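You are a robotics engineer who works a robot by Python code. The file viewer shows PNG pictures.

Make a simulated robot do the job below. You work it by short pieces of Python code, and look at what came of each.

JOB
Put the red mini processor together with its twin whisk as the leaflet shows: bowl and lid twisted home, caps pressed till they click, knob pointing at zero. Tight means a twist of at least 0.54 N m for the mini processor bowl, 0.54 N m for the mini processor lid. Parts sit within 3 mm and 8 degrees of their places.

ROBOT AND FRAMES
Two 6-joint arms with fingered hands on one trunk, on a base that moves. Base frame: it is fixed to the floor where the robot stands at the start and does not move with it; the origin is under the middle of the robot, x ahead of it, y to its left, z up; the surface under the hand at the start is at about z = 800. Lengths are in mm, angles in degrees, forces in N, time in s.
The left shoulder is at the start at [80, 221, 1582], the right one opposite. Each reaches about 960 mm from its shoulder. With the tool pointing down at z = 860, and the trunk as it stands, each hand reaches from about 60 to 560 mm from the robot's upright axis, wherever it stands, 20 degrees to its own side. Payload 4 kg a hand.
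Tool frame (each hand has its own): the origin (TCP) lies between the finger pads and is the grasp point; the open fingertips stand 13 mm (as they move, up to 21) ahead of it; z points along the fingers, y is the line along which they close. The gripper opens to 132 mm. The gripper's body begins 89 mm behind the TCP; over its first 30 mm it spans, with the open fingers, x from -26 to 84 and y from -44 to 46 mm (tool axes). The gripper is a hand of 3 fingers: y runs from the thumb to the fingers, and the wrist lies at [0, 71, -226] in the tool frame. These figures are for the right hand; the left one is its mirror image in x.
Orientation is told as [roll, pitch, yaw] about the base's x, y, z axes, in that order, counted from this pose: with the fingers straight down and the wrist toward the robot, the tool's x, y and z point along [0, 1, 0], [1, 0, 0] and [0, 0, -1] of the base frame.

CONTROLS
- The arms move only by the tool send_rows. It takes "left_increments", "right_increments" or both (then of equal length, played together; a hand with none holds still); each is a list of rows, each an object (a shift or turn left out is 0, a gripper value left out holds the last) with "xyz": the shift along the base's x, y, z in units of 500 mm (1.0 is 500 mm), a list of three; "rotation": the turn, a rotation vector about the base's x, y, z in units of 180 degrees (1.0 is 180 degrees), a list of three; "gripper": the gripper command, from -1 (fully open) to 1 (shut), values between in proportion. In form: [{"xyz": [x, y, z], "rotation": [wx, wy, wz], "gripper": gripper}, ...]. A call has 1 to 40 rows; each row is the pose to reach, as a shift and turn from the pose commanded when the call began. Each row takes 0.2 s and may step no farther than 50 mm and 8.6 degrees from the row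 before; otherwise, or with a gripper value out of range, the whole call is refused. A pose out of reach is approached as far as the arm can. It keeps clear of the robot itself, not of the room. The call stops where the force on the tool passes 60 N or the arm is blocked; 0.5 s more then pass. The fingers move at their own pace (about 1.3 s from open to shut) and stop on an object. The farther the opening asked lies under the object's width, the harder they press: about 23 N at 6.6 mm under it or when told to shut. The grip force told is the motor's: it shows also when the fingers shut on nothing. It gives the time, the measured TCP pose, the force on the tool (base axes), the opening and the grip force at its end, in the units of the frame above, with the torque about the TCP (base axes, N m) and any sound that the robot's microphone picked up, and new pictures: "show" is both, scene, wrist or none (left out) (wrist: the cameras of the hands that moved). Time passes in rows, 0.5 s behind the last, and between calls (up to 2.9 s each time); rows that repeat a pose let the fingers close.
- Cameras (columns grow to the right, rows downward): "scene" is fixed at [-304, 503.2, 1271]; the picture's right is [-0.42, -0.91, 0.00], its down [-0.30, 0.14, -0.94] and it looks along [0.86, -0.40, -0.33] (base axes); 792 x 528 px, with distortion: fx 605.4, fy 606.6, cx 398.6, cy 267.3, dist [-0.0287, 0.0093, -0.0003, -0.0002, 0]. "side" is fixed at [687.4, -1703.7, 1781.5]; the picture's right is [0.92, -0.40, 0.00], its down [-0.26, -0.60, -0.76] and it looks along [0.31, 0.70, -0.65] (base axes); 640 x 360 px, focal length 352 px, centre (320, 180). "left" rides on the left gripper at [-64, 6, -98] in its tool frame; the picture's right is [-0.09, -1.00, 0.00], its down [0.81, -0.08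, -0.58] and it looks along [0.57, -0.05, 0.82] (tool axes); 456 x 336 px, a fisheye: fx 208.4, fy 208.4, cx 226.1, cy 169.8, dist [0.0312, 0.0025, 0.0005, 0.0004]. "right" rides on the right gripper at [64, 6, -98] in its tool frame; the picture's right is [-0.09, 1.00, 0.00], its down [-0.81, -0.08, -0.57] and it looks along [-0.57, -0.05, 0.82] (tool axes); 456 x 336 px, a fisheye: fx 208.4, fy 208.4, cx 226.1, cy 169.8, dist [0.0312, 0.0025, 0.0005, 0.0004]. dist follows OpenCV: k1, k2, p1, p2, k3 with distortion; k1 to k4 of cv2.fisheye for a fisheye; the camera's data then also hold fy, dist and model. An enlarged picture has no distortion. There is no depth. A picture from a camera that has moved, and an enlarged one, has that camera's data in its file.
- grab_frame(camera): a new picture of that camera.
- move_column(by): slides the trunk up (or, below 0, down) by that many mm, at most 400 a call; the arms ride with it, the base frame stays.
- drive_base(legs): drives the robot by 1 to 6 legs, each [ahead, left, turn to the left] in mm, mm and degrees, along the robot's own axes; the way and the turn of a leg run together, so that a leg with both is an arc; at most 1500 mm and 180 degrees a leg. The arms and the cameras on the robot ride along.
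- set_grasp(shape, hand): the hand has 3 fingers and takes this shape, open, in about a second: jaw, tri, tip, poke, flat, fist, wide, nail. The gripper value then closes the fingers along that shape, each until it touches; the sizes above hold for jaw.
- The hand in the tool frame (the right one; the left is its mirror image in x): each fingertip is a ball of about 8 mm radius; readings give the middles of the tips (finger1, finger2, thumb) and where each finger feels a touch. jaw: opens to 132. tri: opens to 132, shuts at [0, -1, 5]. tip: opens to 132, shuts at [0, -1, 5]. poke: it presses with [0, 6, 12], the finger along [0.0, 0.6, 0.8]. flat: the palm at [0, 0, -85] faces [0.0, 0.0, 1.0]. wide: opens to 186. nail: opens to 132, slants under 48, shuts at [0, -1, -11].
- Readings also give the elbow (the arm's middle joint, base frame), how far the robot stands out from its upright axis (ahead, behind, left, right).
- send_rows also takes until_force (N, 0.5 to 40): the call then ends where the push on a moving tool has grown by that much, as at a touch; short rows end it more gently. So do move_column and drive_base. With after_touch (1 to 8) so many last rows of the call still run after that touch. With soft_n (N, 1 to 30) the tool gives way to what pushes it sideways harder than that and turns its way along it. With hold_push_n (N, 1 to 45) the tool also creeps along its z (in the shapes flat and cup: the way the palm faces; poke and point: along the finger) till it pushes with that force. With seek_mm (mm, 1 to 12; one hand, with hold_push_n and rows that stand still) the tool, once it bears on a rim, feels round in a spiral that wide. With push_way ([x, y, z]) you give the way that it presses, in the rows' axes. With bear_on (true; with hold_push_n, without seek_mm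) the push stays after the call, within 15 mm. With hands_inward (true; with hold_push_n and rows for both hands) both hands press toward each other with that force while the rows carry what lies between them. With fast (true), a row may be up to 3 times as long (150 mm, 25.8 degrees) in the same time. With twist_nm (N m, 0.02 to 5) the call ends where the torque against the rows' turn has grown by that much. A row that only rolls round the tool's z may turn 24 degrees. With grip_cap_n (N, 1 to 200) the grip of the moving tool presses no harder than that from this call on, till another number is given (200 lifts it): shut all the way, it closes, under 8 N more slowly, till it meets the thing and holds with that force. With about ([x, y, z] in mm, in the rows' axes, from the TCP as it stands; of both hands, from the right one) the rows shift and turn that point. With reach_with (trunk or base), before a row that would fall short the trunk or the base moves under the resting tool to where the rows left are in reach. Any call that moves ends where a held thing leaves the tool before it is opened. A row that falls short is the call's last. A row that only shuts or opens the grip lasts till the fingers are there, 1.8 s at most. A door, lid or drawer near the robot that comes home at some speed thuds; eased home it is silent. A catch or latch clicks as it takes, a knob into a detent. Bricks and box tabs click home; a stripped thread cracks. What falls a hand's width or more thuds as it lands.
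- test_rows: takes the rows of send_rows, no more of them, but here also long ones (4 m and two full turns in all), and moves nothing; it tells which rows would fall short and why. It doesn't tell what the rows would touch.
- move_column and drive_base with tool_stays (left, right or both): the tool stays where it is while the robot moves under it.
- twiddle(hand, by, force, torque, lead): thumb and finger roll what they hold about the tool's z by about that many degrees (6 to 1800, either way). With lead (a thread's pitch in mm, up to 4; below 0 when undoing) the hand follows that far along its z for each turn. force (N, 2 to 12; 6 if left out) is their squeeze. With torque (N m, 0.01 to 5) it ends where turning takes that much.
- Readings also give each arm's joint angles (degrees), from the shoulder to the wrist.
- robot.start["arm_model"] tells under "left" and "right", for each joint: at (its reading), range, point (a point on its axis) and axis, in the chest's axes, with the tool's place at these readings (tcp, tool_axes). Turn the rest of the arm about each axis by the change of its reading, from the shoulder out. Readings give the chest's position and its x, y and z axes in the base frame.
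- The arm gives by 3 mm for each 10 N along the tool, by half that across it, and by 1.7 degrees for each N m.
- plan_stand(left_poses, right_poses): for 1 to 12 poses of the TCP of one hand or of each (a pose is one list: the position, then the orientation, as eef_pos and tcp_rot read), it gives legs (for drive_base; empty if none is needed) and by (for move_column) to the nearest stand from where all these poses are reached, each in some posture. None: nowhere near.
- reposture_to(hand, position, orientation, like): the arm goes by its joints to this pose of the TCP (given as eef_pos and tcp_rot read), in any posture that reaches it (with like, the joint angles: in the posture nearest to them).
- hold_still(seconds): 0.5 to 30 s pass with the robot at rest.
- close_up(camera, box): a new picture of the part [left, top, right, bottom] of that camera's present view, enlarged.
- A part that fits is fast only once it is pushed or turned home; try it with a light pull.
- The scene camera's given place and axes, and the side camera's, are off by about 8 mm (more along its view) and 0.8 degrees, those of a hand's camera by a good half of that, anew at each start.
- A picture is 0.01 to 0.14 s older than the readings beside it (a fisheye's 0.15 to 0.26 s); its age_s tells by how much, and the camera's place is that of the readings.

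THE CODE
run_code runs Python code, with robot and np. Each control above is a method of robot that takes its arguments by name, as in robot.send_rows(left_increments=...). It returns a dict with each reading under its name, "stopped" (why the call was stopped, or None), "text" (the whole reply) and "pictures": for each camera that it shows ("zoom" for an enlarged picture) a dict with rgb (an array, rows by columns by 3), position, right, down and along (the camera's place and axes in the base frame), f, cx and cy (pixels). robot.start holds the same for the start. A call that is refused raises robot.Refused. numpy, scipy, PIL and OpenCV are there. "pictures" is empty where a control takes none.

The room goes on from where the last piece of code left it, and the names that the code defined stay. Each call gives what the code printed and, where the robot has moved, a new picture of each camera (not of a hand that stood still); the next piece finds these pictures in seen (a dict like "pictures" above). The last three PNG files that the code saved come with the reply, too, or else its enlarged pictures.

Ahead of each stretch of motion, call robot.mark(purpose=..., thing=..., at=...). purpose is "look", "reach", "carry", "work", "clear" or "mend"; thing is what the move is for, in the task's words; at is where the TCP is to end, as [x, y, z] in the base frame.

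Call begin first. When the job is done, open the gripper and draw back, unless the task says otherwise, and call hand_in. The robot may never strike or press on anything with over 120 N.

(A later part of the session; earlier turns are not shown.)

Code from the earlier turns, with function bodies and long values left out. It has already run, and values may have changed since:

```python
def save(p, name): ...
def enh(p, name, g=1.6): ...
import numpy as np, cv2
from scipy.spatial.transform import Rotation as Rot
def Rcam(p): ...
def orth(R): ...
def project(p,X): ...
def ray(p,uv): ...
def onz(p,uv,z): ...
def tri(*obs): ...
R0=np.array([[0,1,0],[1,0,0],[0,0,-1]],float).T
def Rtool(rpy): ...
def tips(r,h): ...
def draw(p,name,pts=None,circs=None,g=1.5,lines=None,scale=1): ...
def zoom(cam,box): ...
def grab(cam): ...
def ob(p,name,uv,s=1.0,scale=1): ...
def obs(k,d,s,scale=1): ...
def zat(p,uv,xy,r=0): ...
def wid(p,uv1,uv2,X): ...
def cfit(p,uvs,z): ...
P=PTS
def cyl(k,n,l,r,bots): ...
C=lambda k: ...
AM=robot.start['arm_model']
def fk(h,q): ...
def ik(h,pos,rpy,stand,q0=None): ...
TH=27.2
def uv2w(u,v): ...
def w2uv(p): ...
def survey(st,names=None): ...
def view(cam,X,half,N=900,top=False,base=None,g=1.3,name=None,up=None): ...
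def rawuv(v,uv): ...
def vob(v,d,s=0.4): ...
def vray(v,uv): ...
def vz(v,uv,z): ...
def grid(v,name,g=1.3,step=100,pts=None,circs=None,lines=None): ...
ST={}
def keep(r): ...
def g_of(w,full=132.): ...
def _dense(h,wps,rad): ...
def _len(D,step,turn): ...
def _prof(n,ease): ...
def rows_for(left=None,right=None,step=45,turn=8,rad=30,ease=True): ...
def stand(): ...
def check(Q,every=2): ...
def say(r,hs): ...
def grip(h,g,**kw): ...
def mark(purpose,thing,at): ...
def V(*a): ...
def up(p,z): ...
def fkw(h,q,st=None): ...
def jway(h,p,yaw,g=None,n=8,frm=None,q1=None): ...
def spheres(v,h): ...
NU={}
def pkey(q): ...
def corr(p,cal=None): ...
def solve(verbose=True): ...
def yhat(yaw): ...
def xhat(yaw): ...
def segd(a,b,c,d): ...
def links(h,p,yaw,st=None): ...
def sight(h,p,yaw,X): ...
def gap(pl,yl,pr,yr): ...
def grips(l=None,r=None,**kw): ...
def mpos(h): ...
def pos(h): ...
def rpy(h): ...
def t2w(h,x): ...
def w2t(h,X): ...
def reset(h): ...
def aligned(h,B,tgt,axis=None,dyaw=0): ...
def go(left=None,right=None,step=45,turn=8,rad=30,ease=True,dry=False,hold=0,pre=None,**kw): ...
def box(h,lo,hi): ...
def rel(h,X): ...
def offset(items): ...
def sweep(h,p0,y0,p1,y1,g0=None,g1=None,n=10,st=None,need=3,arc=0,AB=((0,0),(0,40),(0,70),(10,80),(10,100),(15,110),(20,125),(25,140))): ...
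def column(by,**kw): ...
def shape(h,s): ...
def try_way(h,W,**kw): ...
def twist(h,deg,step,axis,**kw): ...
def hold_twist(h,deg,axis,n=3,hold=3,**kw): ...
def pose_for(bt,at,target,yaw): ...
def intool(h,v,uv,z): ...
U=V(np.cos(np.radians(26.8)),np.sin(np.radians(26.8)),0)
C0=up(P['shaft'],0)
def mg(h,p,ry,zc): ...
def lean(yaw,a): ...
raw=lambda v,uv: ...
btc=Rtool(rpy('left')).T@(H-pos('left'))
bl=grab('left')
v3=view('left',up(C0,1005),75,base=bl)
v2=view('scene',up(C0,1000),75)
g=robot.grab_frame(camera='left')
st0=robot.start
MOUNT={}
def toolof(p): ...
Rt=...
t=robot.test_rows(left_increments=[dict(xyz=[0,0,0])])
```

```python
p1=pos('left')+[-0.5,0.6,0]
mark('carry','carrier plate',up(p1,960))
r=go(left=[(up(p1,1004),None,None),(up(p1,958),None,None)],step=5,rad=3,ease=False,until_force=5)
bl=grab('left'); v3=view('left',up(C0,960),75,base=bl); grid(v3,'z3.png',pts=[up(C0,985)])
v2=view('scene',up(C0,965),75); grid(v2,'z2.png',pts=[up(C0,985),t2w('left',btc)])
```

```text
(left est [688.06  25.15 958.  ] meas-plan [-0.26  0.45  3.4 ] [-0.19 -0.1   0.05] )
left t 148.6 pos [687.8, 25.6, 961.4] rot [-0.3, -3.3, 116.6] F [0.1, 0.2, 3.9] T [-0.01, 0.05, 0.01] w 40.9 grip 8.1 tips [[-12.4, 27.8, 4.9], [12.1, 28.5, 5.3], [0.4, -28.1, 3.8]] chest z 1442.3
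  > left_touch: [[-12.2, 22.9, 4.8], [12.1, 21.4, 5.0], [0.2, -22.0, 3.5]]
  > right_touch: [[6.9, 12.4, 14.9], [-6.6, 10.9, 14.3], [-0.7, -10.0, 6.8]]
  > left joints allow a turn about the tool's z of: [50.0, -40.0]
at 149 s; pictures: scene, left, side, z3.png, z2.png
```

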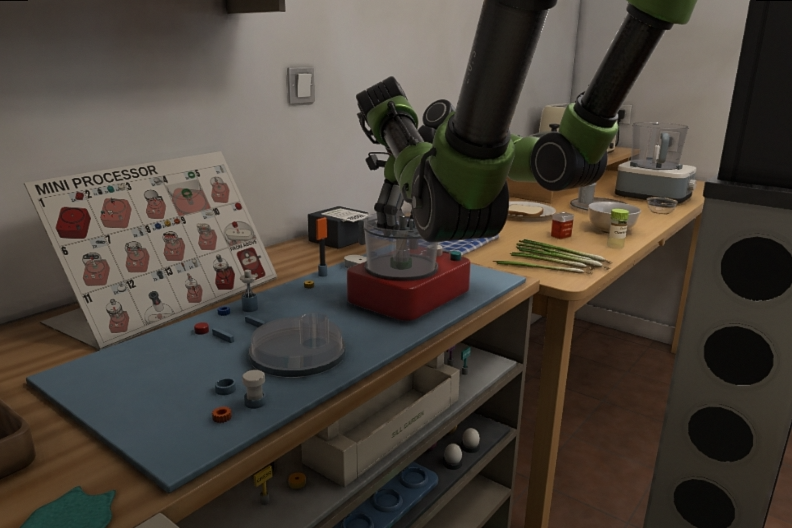

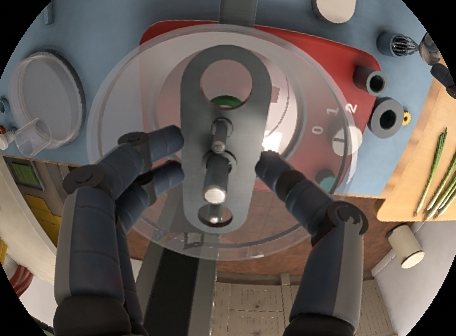

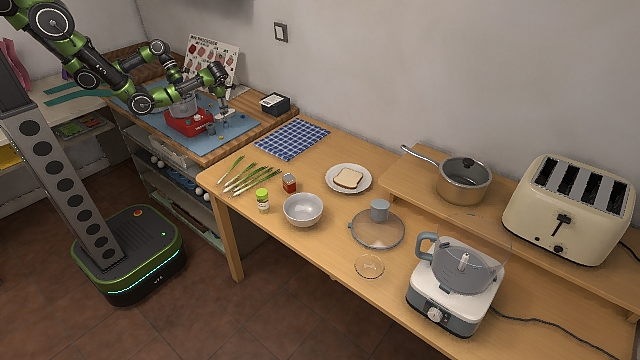

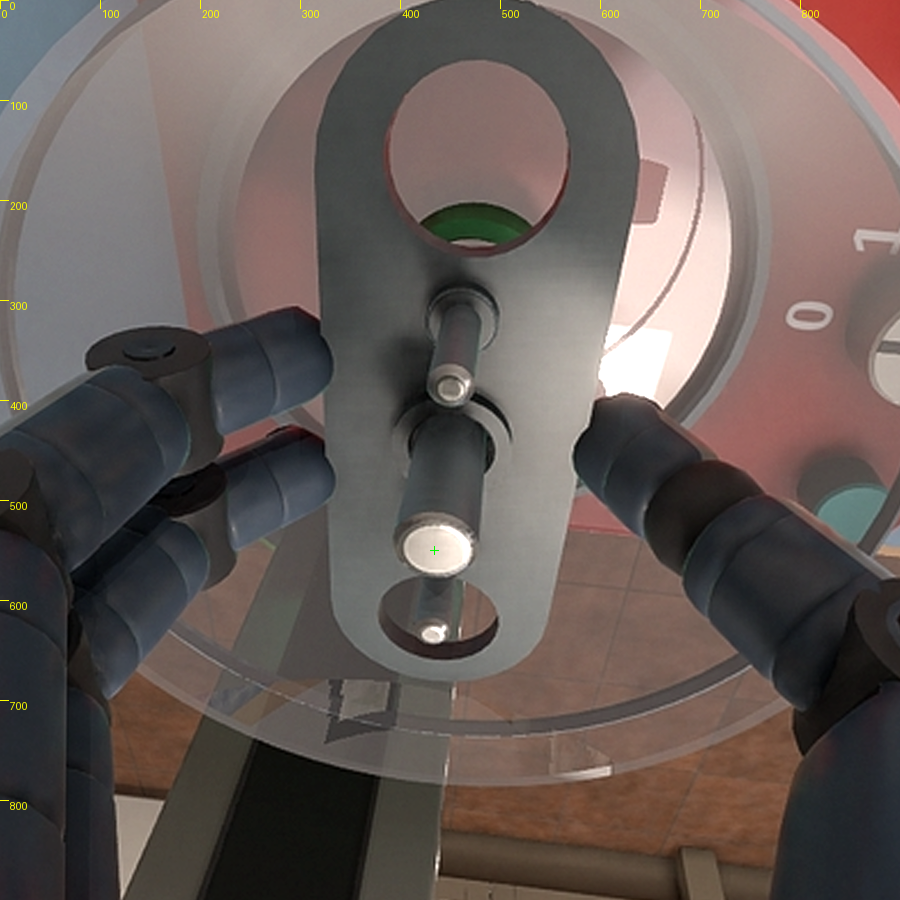

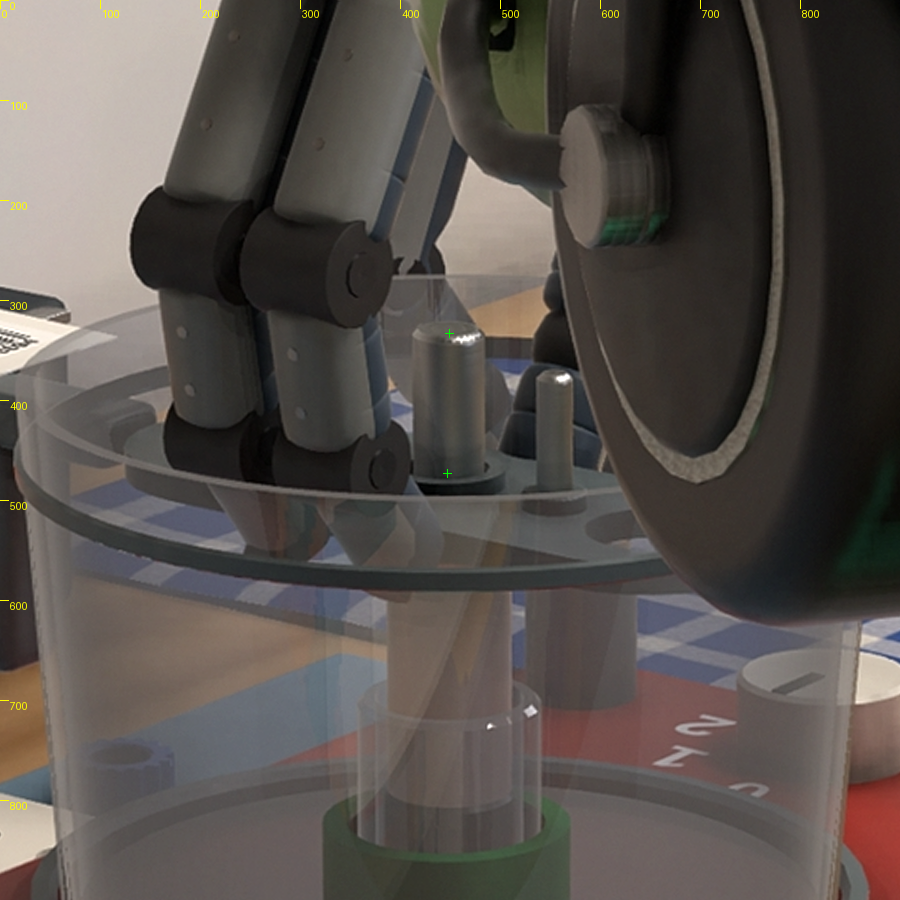

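```python
mark('work','carrier plate',up(pos('left'),959))
r=go(left=[(pos('left')+[0,0,-3.5],None,None)],step=1.8,ease=False,until_force=9)
v2=view('scene',up(C0,965),45); grid(v2,'z2.png',pts=[up(C0,985),up(C0,960)])
bl=grab('left'); v3=view('left',up(C0,958),75,top=True,base=bl); grid(v3,'z3.png',pts=[up(C0,958)+44.3*U,up(C0,958)-44.3*U])
```

```text
(left est [688.06  25.15 954.5 ] meas-plan [ 1.24 -0.15  3.3 ] [-0.29 -0.1   0.15] )
left t 149.7 pos [689.3, 25.0, 957.8] rot [-0.4, -3.3, 116.7] F [-0.8, 0.5, 5.8] T [0.05, -0.01, 0.02] w 40.6 grip 8.0 tips [[-12.4, 27.8, 4.9], [12.1, 28.5, 5.3], [0.4, -28.1, 3.8]] chest z 1442.4
  > left_touch: [[-11.9, 21.9, 4.9], [12.5, 21.8, 4.5], [0.3, -22.1, 2.9]]
  > right_touch: [[6.7, 12.4, 14.9], [-6.8, 11.2, 13.2], [-0.5, -10.1, 6.4]]
  > left joints allow a turn about the tool's z of: [50.0, -40.0]
at 150 s; pictures: scene, left, side, z2.png, z3.png
```

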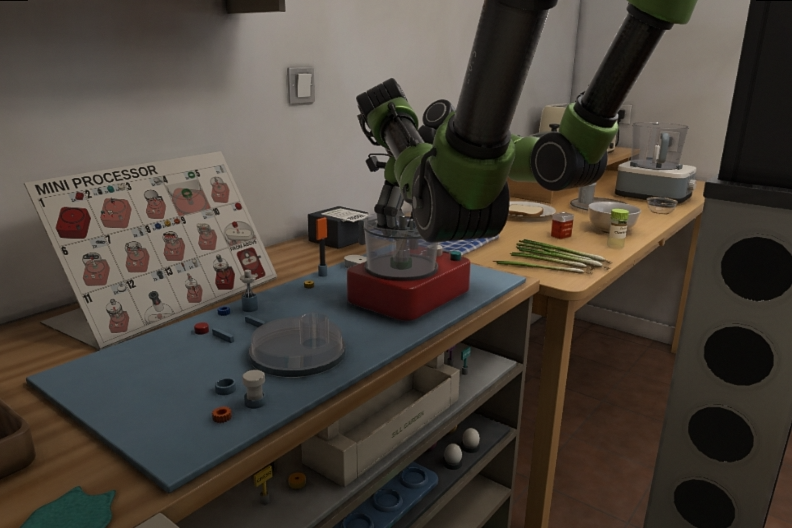

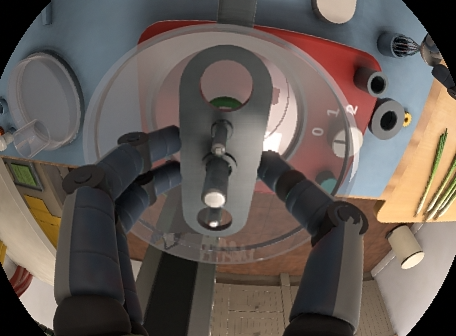

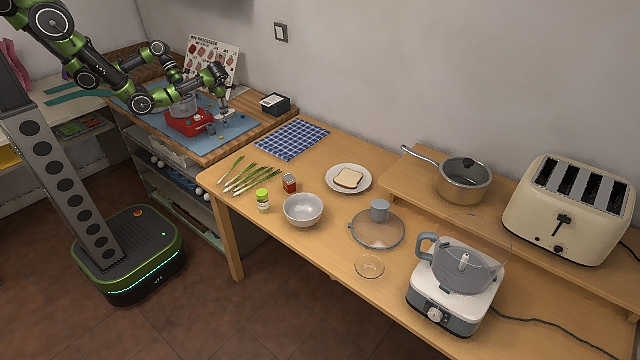

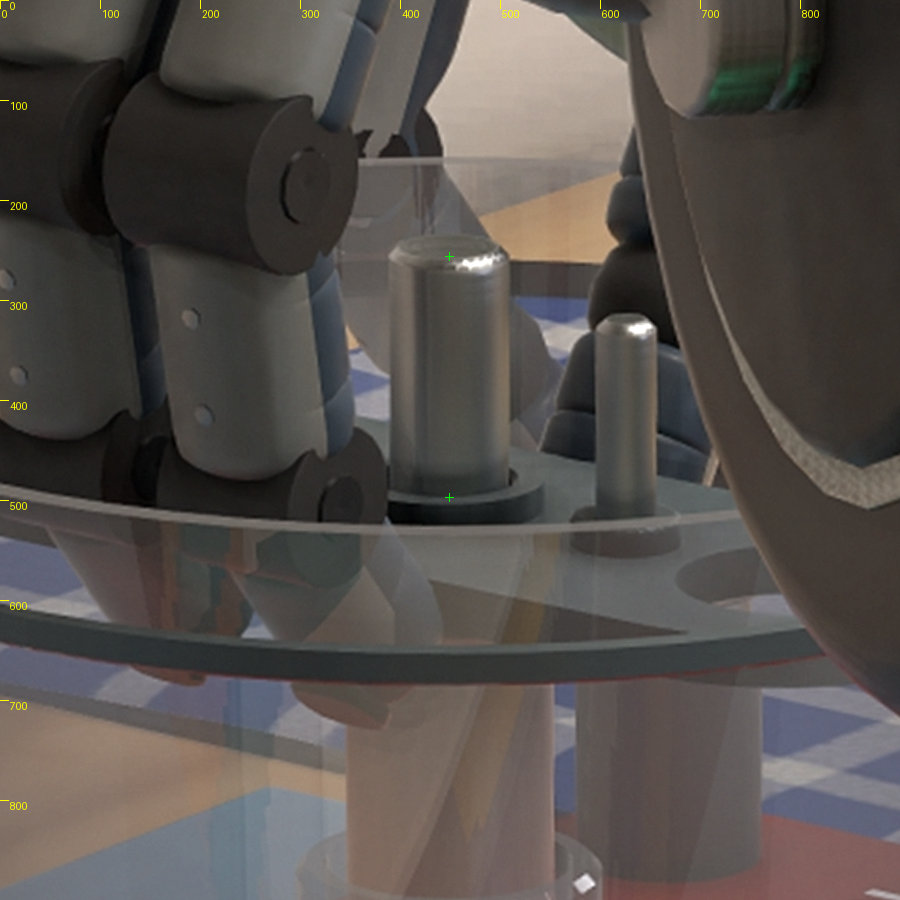

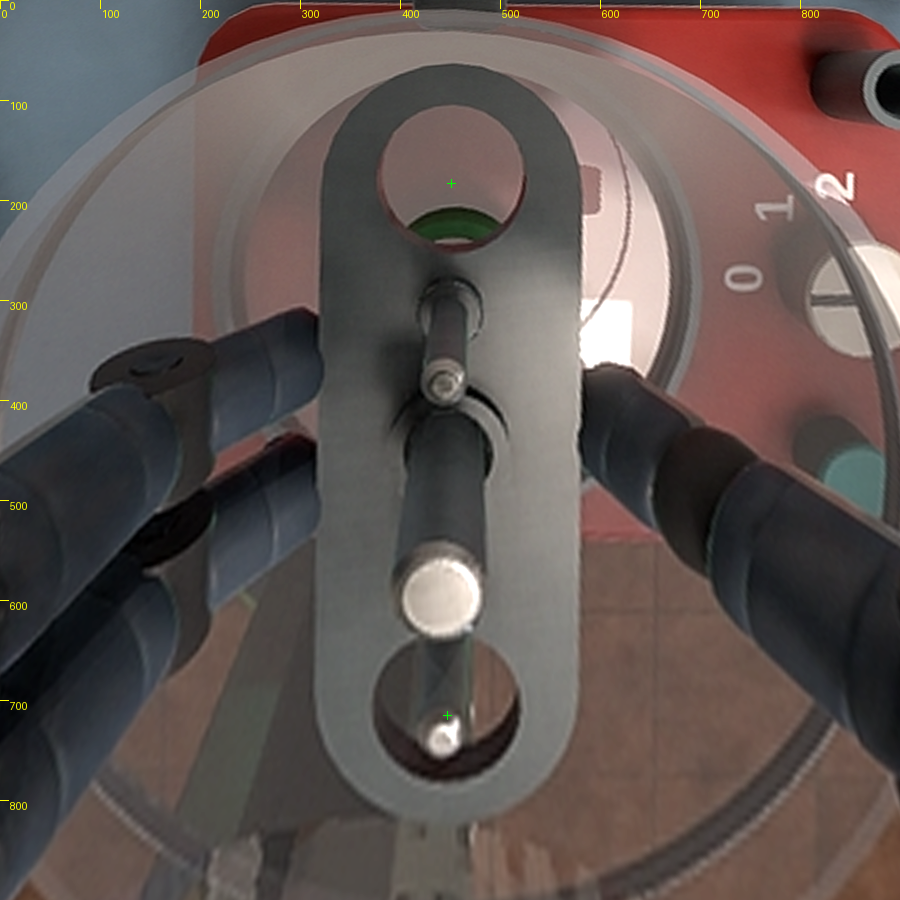

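```python
HF=up(C0,958.5)+44.3*U; HN=up(C0,958.5)-44.3*U
for ry in(70,80,90,100,110,120,130):
    print('left whisk1',ry,[sight('left',up(P['whisk1'],z),TH+ry,HF+[0,0,15]) for z in(890,915)])
for ry in(-90,-100,-115,-130):
    print('right far',ry,[np.round(ik('right',up(HF,z),[0,0,TH+ry],stand(),np.array(ST['right_joint angles']))[1:],1).tolist() for z in(973,1020,1066)])
for ry in(60,70,80,90,100,110):
    print('left near',ry,[np.round(ik('left',up(HN,z),[0,0,TH+ry],stand(),np.array(ST['left_joint angles']))[1:],1).tolist() for z in(973,1000,1020,1045,1066)])
```

```text
left whisk1 70 [([137, 142, 232, 204, 222], 0.0, 20), ([110, 115, 238, 205, 222], 0.0, 21)]
left whisk1 80 [([97, 102, 229, 204, 222], 0.0, 29), ([84, 89, 236, 205, 222], 0.0, 25)]
left whisk1 90 [([70, 75, 226, 204, 222], 0.0, 33), ([63, 68, 232, 205, 222], 0.0, 29)]
left whisk1 100 [([49, 54, 222, 204, 222], 0.0, 38), ([44, 49, 229, 205, 222], 0.0, 34)]
left whisk1 110 [([32, 37, 218, 204, 222], 0.0, 42), ([29, 34, 224, 205, 222], 0.0, 39)]
left whisk1 120 [([18, 23, 214, 204, 222], 0.0, 47), ([16, 21, 220, 205, 222], 0.0, 44)]
left whisk1 130 [([7, 12, 209, 204, 222], 0.0, 41), ([6, 11, 216, 205, 222], 0.0, 39)]
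right far -90 [[0.0, 8.6], [0.0, 3.3], [6.5, 0.0]]
right far -100 [[0.0, 14.1], [0.0, 8.5], [0.0, 3.2]]
right far -115 [[0.0, 22.0], [0.0, 15.8], [0.0, 9.8]]
right far -130 [[0.0, 28.9], [0.0, 22.1], [0.0, 15.4]]
left near 60 [[0.0, 10.7], [0.0, 7.7], [0.0, 5.5], [0.0, 2.8], [0.0, 0.7]]
left near 70 [[0.0, 16.2], [0.0, 13.0], [0.0, 10.7], [0.0, 7.8], [0.0, 5.5]]
left near 80 [[0.0, 21.4], [0.0, 18.0], [0.0, 15.6], [0.0, 12.5], [0.0, 10.0]]
left near 90 [[0.0, 26.3], [0.0, 22.7], [0.0, 20.1], [0.0, 16.8], [0.0, 14.1]]
left near 100 [[0.0, 30.1], [0.0, 26.8], [0.0, 24.0], [0.0, 20.6], [0.0, 17.7]]
left near 110 [[0.0, 20.5], [0.0, 19.0], [0.0, 18.0], [0.0, 16.7], [0.0, 15.6]]
at 150 s; pictures: none, as the robot has not moved
```

```python
mark('clear','carrier plate',up(pos('left'),958))
r=go(left=[(up(pos('left'),957.5),None,g_of(50))])
r=grips(l=g_of(56))
v2=view('scene',up(C0,965),45); grid(v2,'z2.png',pts=[up(C0,985),up(C0,960)])
yl=TH+82; yr=TH-113
pl=pos('left'); pr=pos('right')
W1=up(P['whisk1'],912)-0.0*yhat(yl)
Lw=[(up(pl,1008),lean(116.5,2),None),(V(725,150,1008),TH+86,g_of(40)),(up(W1,945),yl,g_of(32)),(W1,yl,g_of(32))]
Rw=[(up(pr,940),None,None),(up(pr,1045)+[-15,15,0],yr,None),(up(HF,1070)+[45,-45,0],yr,None),(up(HF,1070),yr,None),(up(HF,1048),yr,None)]
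rows,Q=rows_for(Lw,Rw,step=35,rad=[20,60,25,12])
print([gap(a[:3],a[5],b[:3],b[5]) for a,b in zip(Q['left'],Q['right'])])
print(np.round(np.c_[Q['left'][:,:3],Q['right'][:,:3],np.hypot(*(Q['right'][:,:2]-C0[:2]).T)]))
go(left=Lw,right=Rw,step=35,rad=[20,60,25,12],dry=True)
```

```text
(left est [688.42  24.92 957.5 ] meas-plan [ 1.04 -0.65  0.  ] [-0.09 -0.1  -0.05] )
left t 150.5 pos [689.1, 24.5, 957.5] rot [-0.2, -3.3, 116.5] F [-0.9, -0.5, -0.4] T [0.01, -0.01, -0.02] w 49.4 grip 0.1 tips [[-11.8, 31.6, 5.4], [11.3, 31.9, 5.2], [0.0, -33.0, 4.1]] chest z 1441.7
  > right_touch: [[7.7, 12.1, 15.4], [-7.4, 10.7, 13.7], [-0.6, -9.8, 6.8]]
  > left joints allow a turn about the tool's z of: [50.0, -40.0]
left t 151.2 pos [689.1, 24.6, 957.5] rot [-0.1, -3.3, 116.5] F [0.4, 0.1, -0.2] T [-0.03, -0.02, -0.01] w 55.0 grip 0.1 tips [[-11.8, 35.1, 5.7], [12.2, 36.2, 6.0], [-0.5, -37.6, 3.1]] chest z 1441.7
  > left_mean force: [-0.11, 0.25, 0.03]
  > right_mean force: [-0.35, -0.43, 0.1]
  > right_touch: [[6.8, 11.8, 15.4], [-6.7, 10.8, 13.8], [-0.8, -9.4, 7.0]]
  > left joints allow a turn about the tool's z of: [50.0, -40.0]
[117, 120, 123, 132, 140, 146, 152, 163, 172, 184, 186, 186]
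[[ 688.   25.  977.  863.  -89.  923.  211.]
 [ 692.   36. 1007.  862.  -87.  953.  208.]
 [ 701.   69. 1008.  857.  -82.  982.  202.]
 [ 711.  103. 1008.  852.  -77. 1011.  195.]
 [ 721.  136. 1005.  840.  -65. 1036.  178.]
 [ 730.  169.  998.  822.  -48. 1052.  154.]
 [ 739.  201.  987.  801.  -28. 1060.  126.]
 [ 747.  232.  974.  780.   -8. 1067.   99.]
 [ 756.  264.  961.  758.   13. 1070.   73.]
 [ 764.  294.  947.  737.   35. 1070.   51.]
 [ 766.  304.  924.  726.   46. 1059.   44.]
 [ 766.  304.  912.  726.   46. 1048.   44.]]
left rows 12 joint margins [25, 19, 17, 17, 18, 24, 26] end q [ -5.  43.   0.  43.  40. -89.  86.]
right rows 12 joint margins [20, 13, 7, 5, 6, 10, 11] end q [  -5.   16.    0.  112.   36. -104.  134.]
every row is in reach
left
at 151 s; pictures: scene, left, side, z2.png
```

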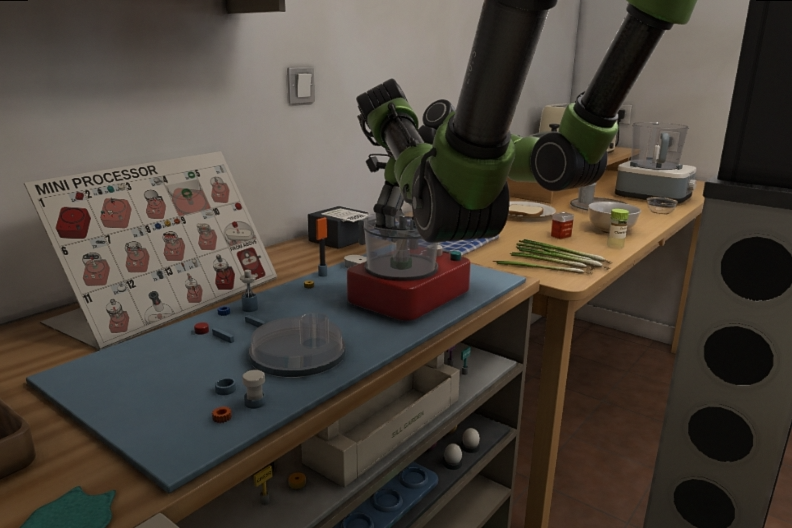

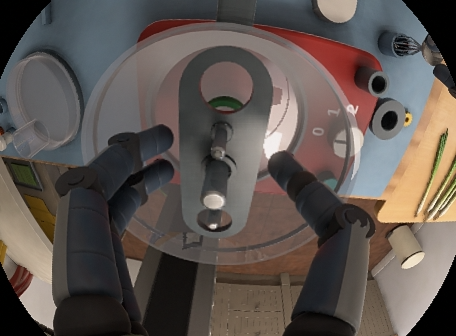

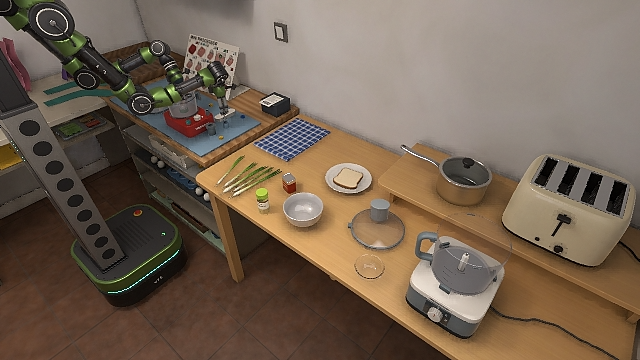

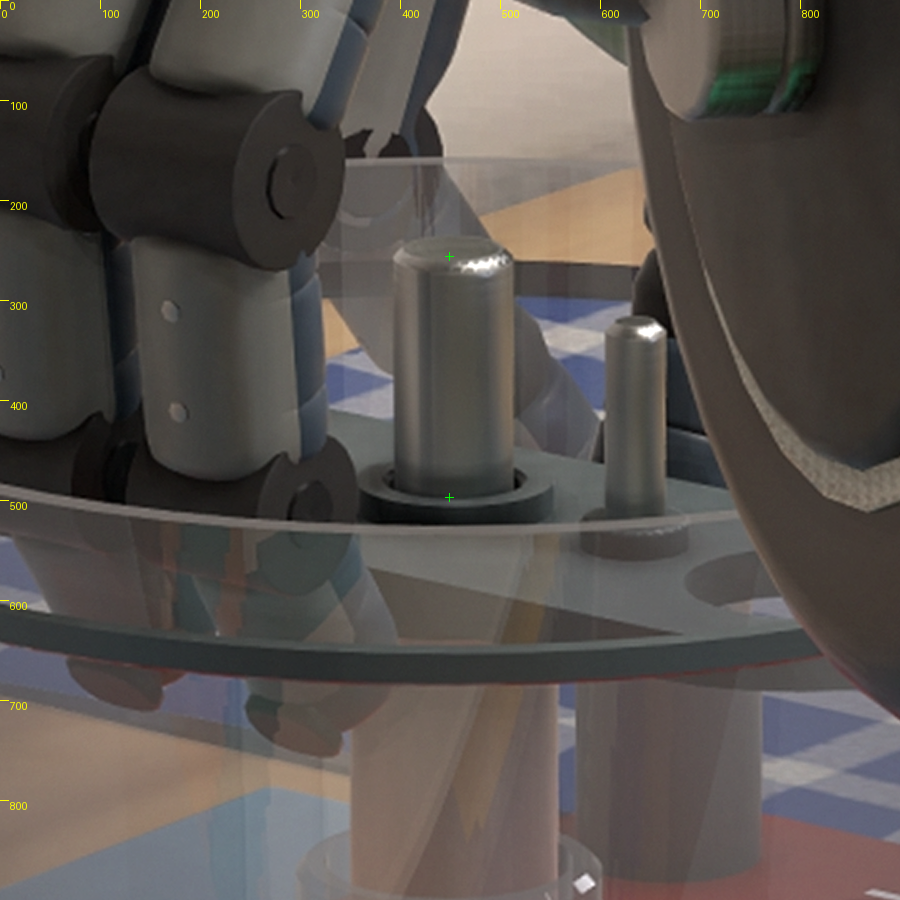

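```python
Rw=[(up(pr,940),None,None),(up(pr,1045)+[-15,15,0],yr,None),(up(HF,1070)+[45,-45,0],yr,None),(up(HF,1070),yr,None),(up(HF,1058),yr,None)]
mark('carry','twin whisk: whisk',up(HF,1058))
r=go(left=Lw,right=Rw,step=32,rad=[20,60,25,8],hold=1)
br=grab('right'); v3=view('right',up(HF,1010),55,base=br); grid(v3,'z3.png',pts=[HF,t2w('right',[0,0,0]),t2w('right',[0,0,77])])
v2=view('scene',up(HF,1005),65); grid(v2,'z2.png',pts=[HF,t2w('right',[0,0,0]),t2w('right',[0,0,77])])
v1=view('side',up(HF,1005),65); grid(v1,'z1.png',pts=[HF,t2w('right',[0,0,0]),t2w('right',[0,0,77])])
```

```text
(left off plan by [-18.03 -64.76  58.4 ] [ 0.1 -0.3  1.9] )
  (right off plan by [ 53.84 -53.81   9.2 ] [ 0.1 -0.5 -0.2] )
STOPPED: stopped in row 11 (right hand): the held thing left the tool; the commanded pose is now the measured one
left t 153.8 pos [748.4, 239.1, 970.4] rot [0.1, -0.3, 111.1] F [0.7, 0.1, 0.6] T [0.0, -0.01, -0.03] w 29.7 grip 6.1 tips [[-12.1, 20.5, 3.7], [12.1, 20.9, 4.9], [0.7, -17.5, 1.9]] chest z 1441.7
right t 153.8 pos [780.0, -8.2, 1067.2] rot [0.1, -0.5, -86.0] F [0.2, -0.3, -0.2] T [-0.01, 0.01, 0.0] w 0.0 grip 2.3 tips [[11.3, 6.5, 4.7], [-12.4, 6.5, 4.7], [0.0, -9.4, 4.0]] chest z 1441.7
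  > left joints allow a turn about the tool's z of: [30.0, -70.0]
  > right joints allow a turn about the tool's z of: [50.0, -10.0]
  > heard: thud, thud
  > stopped in row 11 (right hand): the held thing left the tool; the commanded pose is now the measured one
at 154 s; pictures: scene, right, left, side, z3.png, z2.png, z1.png
```

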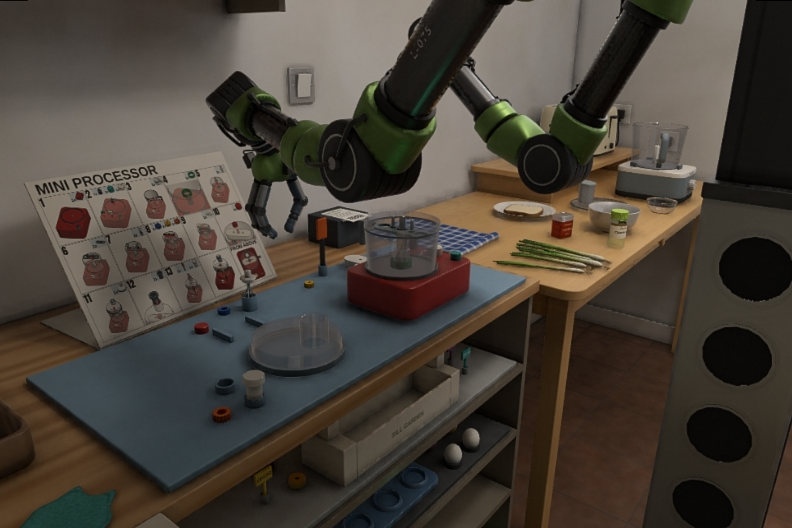

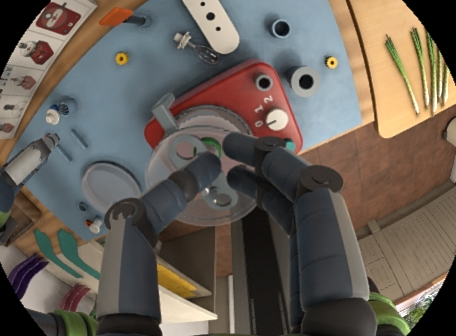

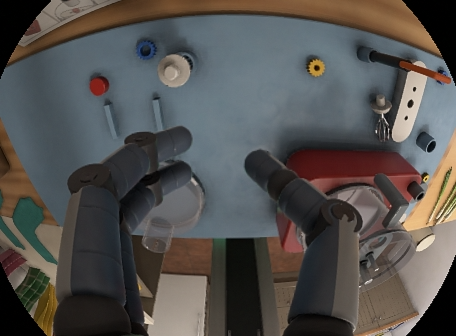

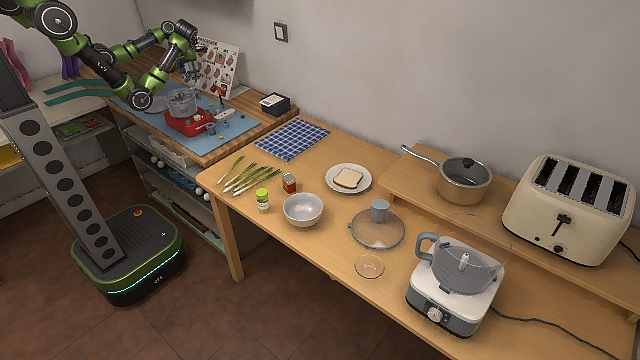

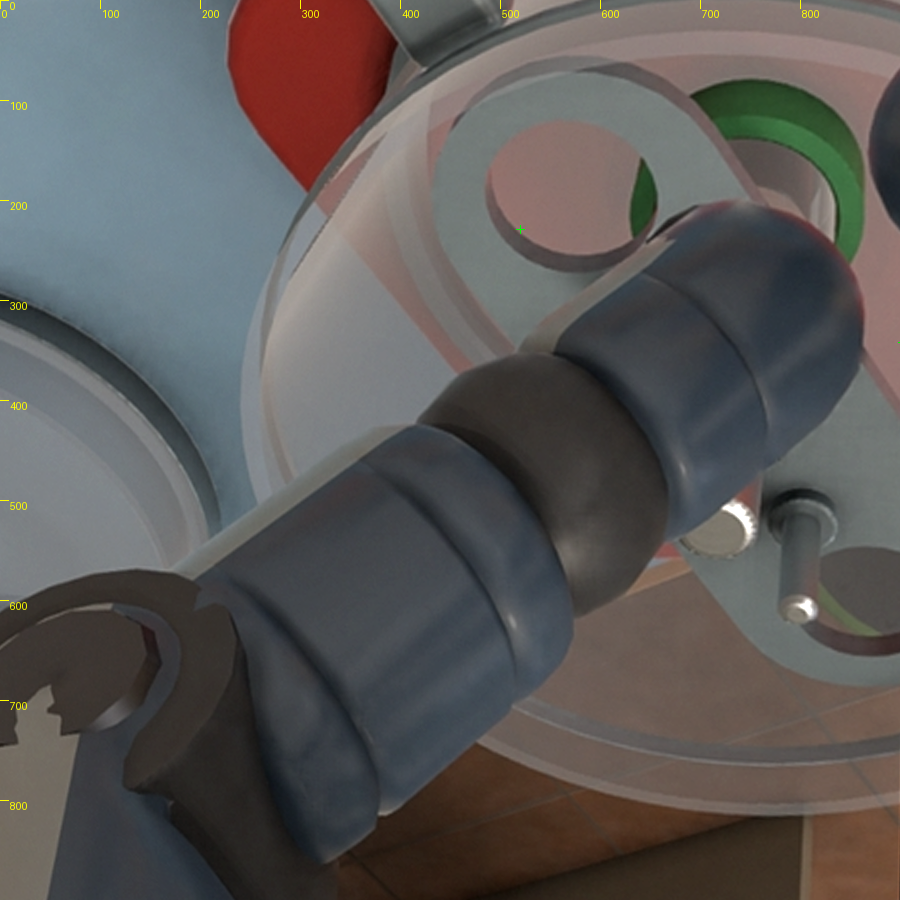

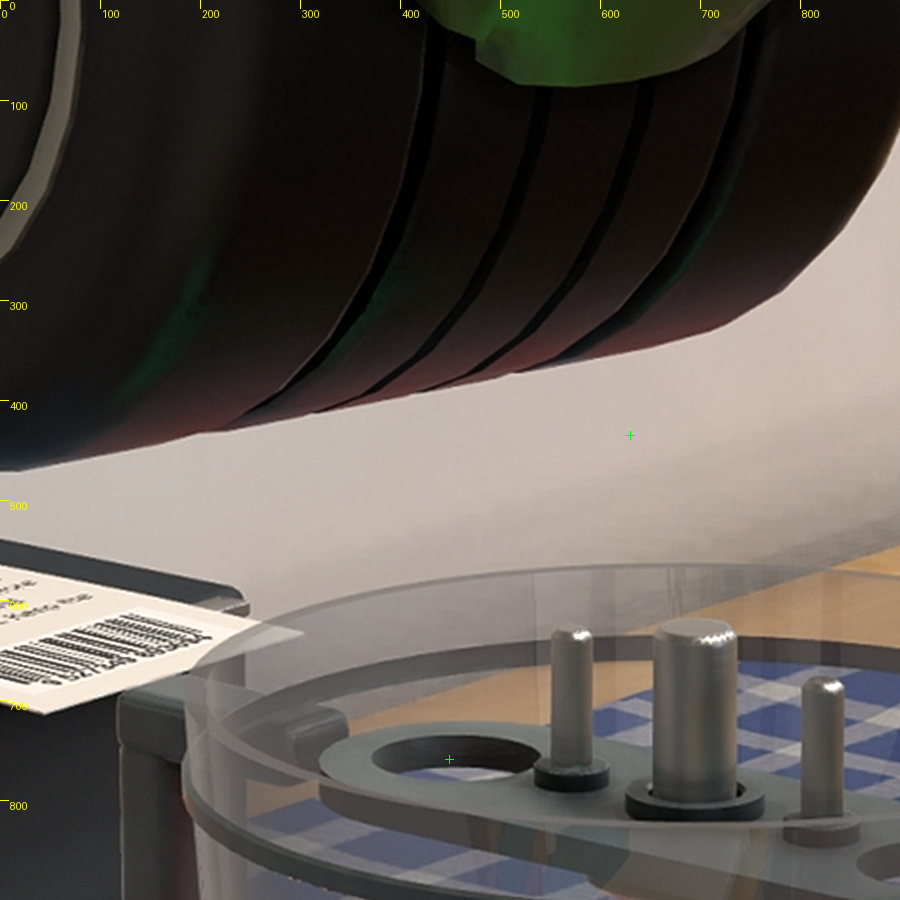

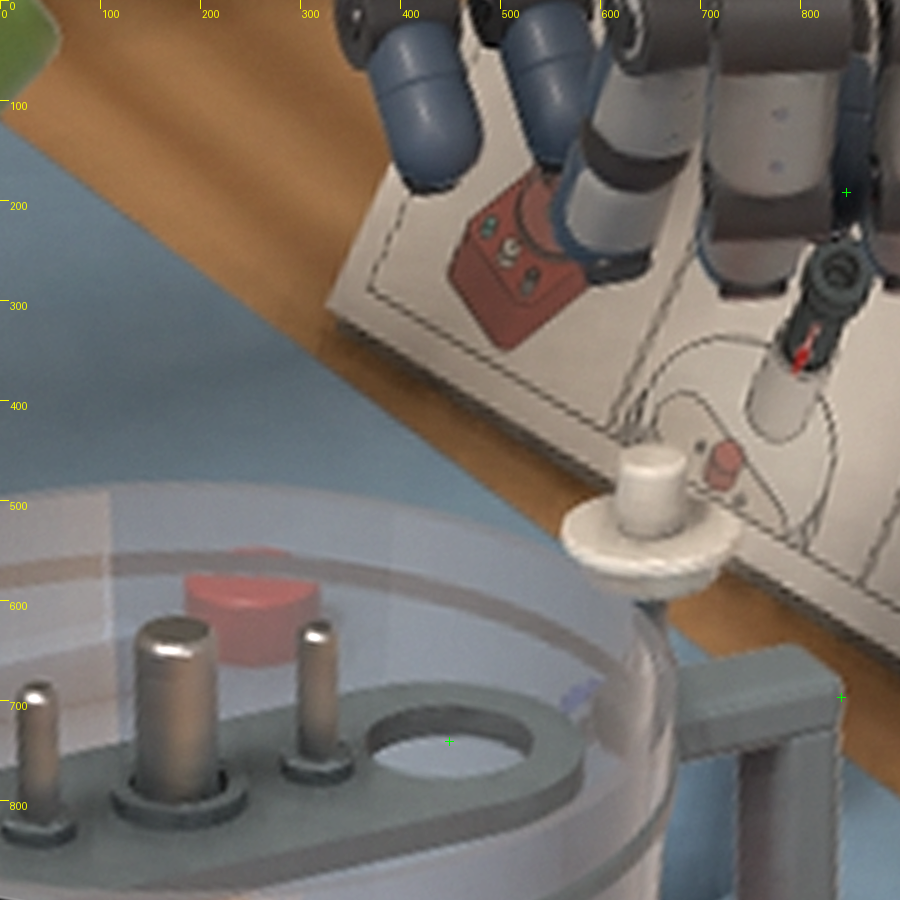

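```python
br=grab('right'); bl=grab('left')
Xw=onz(corr(br),(196,48),825); print(Xw, onz(corr(bl),(383,118),825))
va=view('right',up(Xw,825),130,top=True,base=br); grid(va,'z1.png',pts=[P['covm'],P['covh'],P['covn'],P['yel1']])
vb=view('left',up(Xw,825),80,base=bl); grid(vb,'z2.png',pts=[P['covm'],P['covh'],P['covn'],P['yel1']])
vc=view('side',up(Xw,825),110); grid(vc,'z3.png',pts=[P['covm'],P['covh'],P['covn'],P['yel1']])
```

```text
[837.7  33.1 825. ] [835.95  27.76 825.  ]
at 154 s; pictures: z1.png, z2.png, z3.png
```

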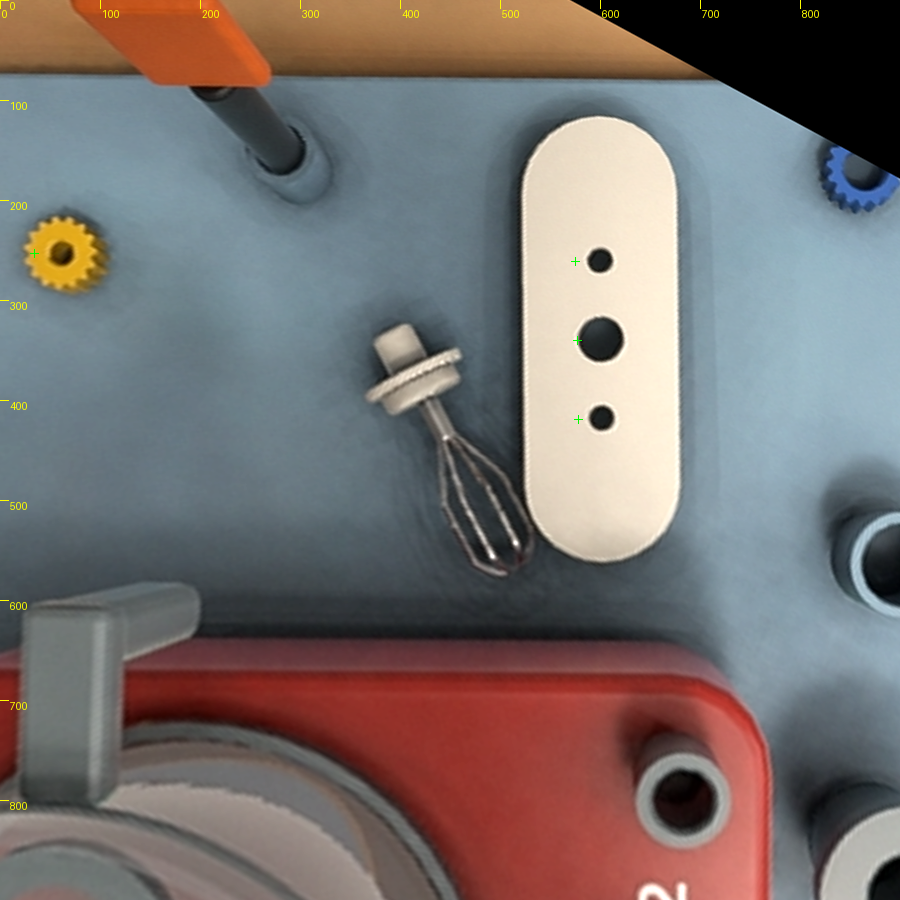

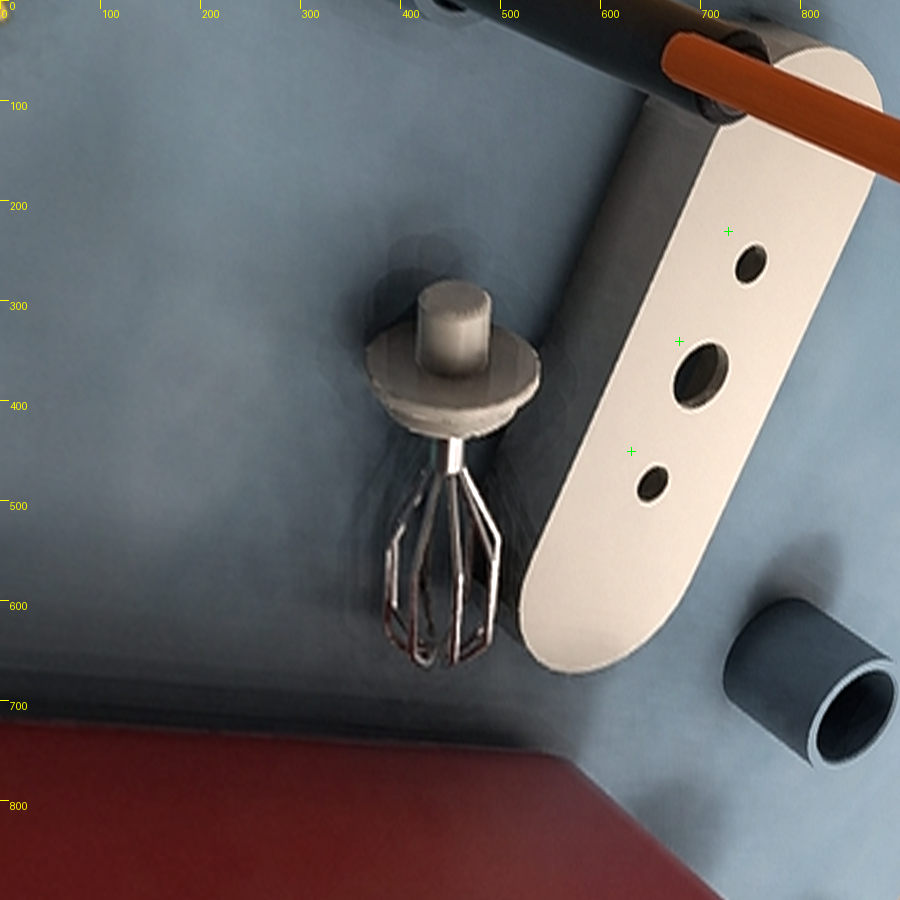

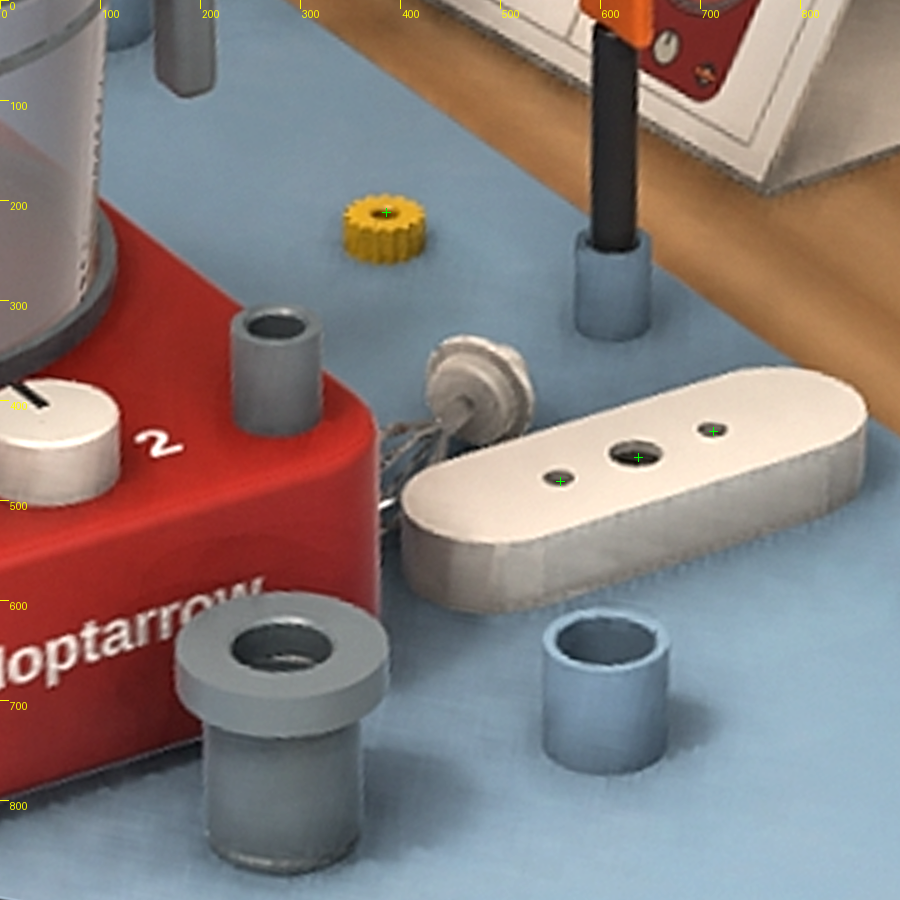

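```python
Xc=t2w('right',[30,0,-90])
v=view('side',Xc,130)
Ls=[]
for x in(-26,0,26,60,84): Ls.append((t2w('right',[x,6,-140]),t2w('right',[x,6,-60])))
for z in(-80,-90,-100,-120,-140): Ls.append((t2w('right',[-26,6,z]),t2w('right',[84,6,z])))
grid(v,'z1.png',lines=Ls,pts=[t2w('right',[64,6,-98])],g=1.5)
v=view('scene',t2w('left',[0,20,-110]),170)
Ls=[]
for y in(-44,0,46,71,100): Ls.append((t2w('left',[0,y,-240]),t2w('left',[0,y,-60])))
for z in(-90,-120,-150,-180,-226): Ls.append((t2w('left',[0,-44,z]),t2w('left',[0,100,z])))
grid(v,'z2.png',lines=Ls,pts=[t2w('left',[-64,6,-98])],g=1.8)
v=view('scene',V(860,100,900),110); grid(v,'z3.png',pts=[P['spat'],up(C0,968)+104*U,up(C0,905)+104*U],g=1.5)
print(AM['right']['range'])
```

```text
[[-107.0, 107.0], [-66.0, 124.0], [0.0, 0.0], [2.0, 147.0], [-164.0, 164.0], [-115.0, 115.0], [-172.0, 172.0]]
at 154 s; pictures: z1.png, z2.png, z3.png
```

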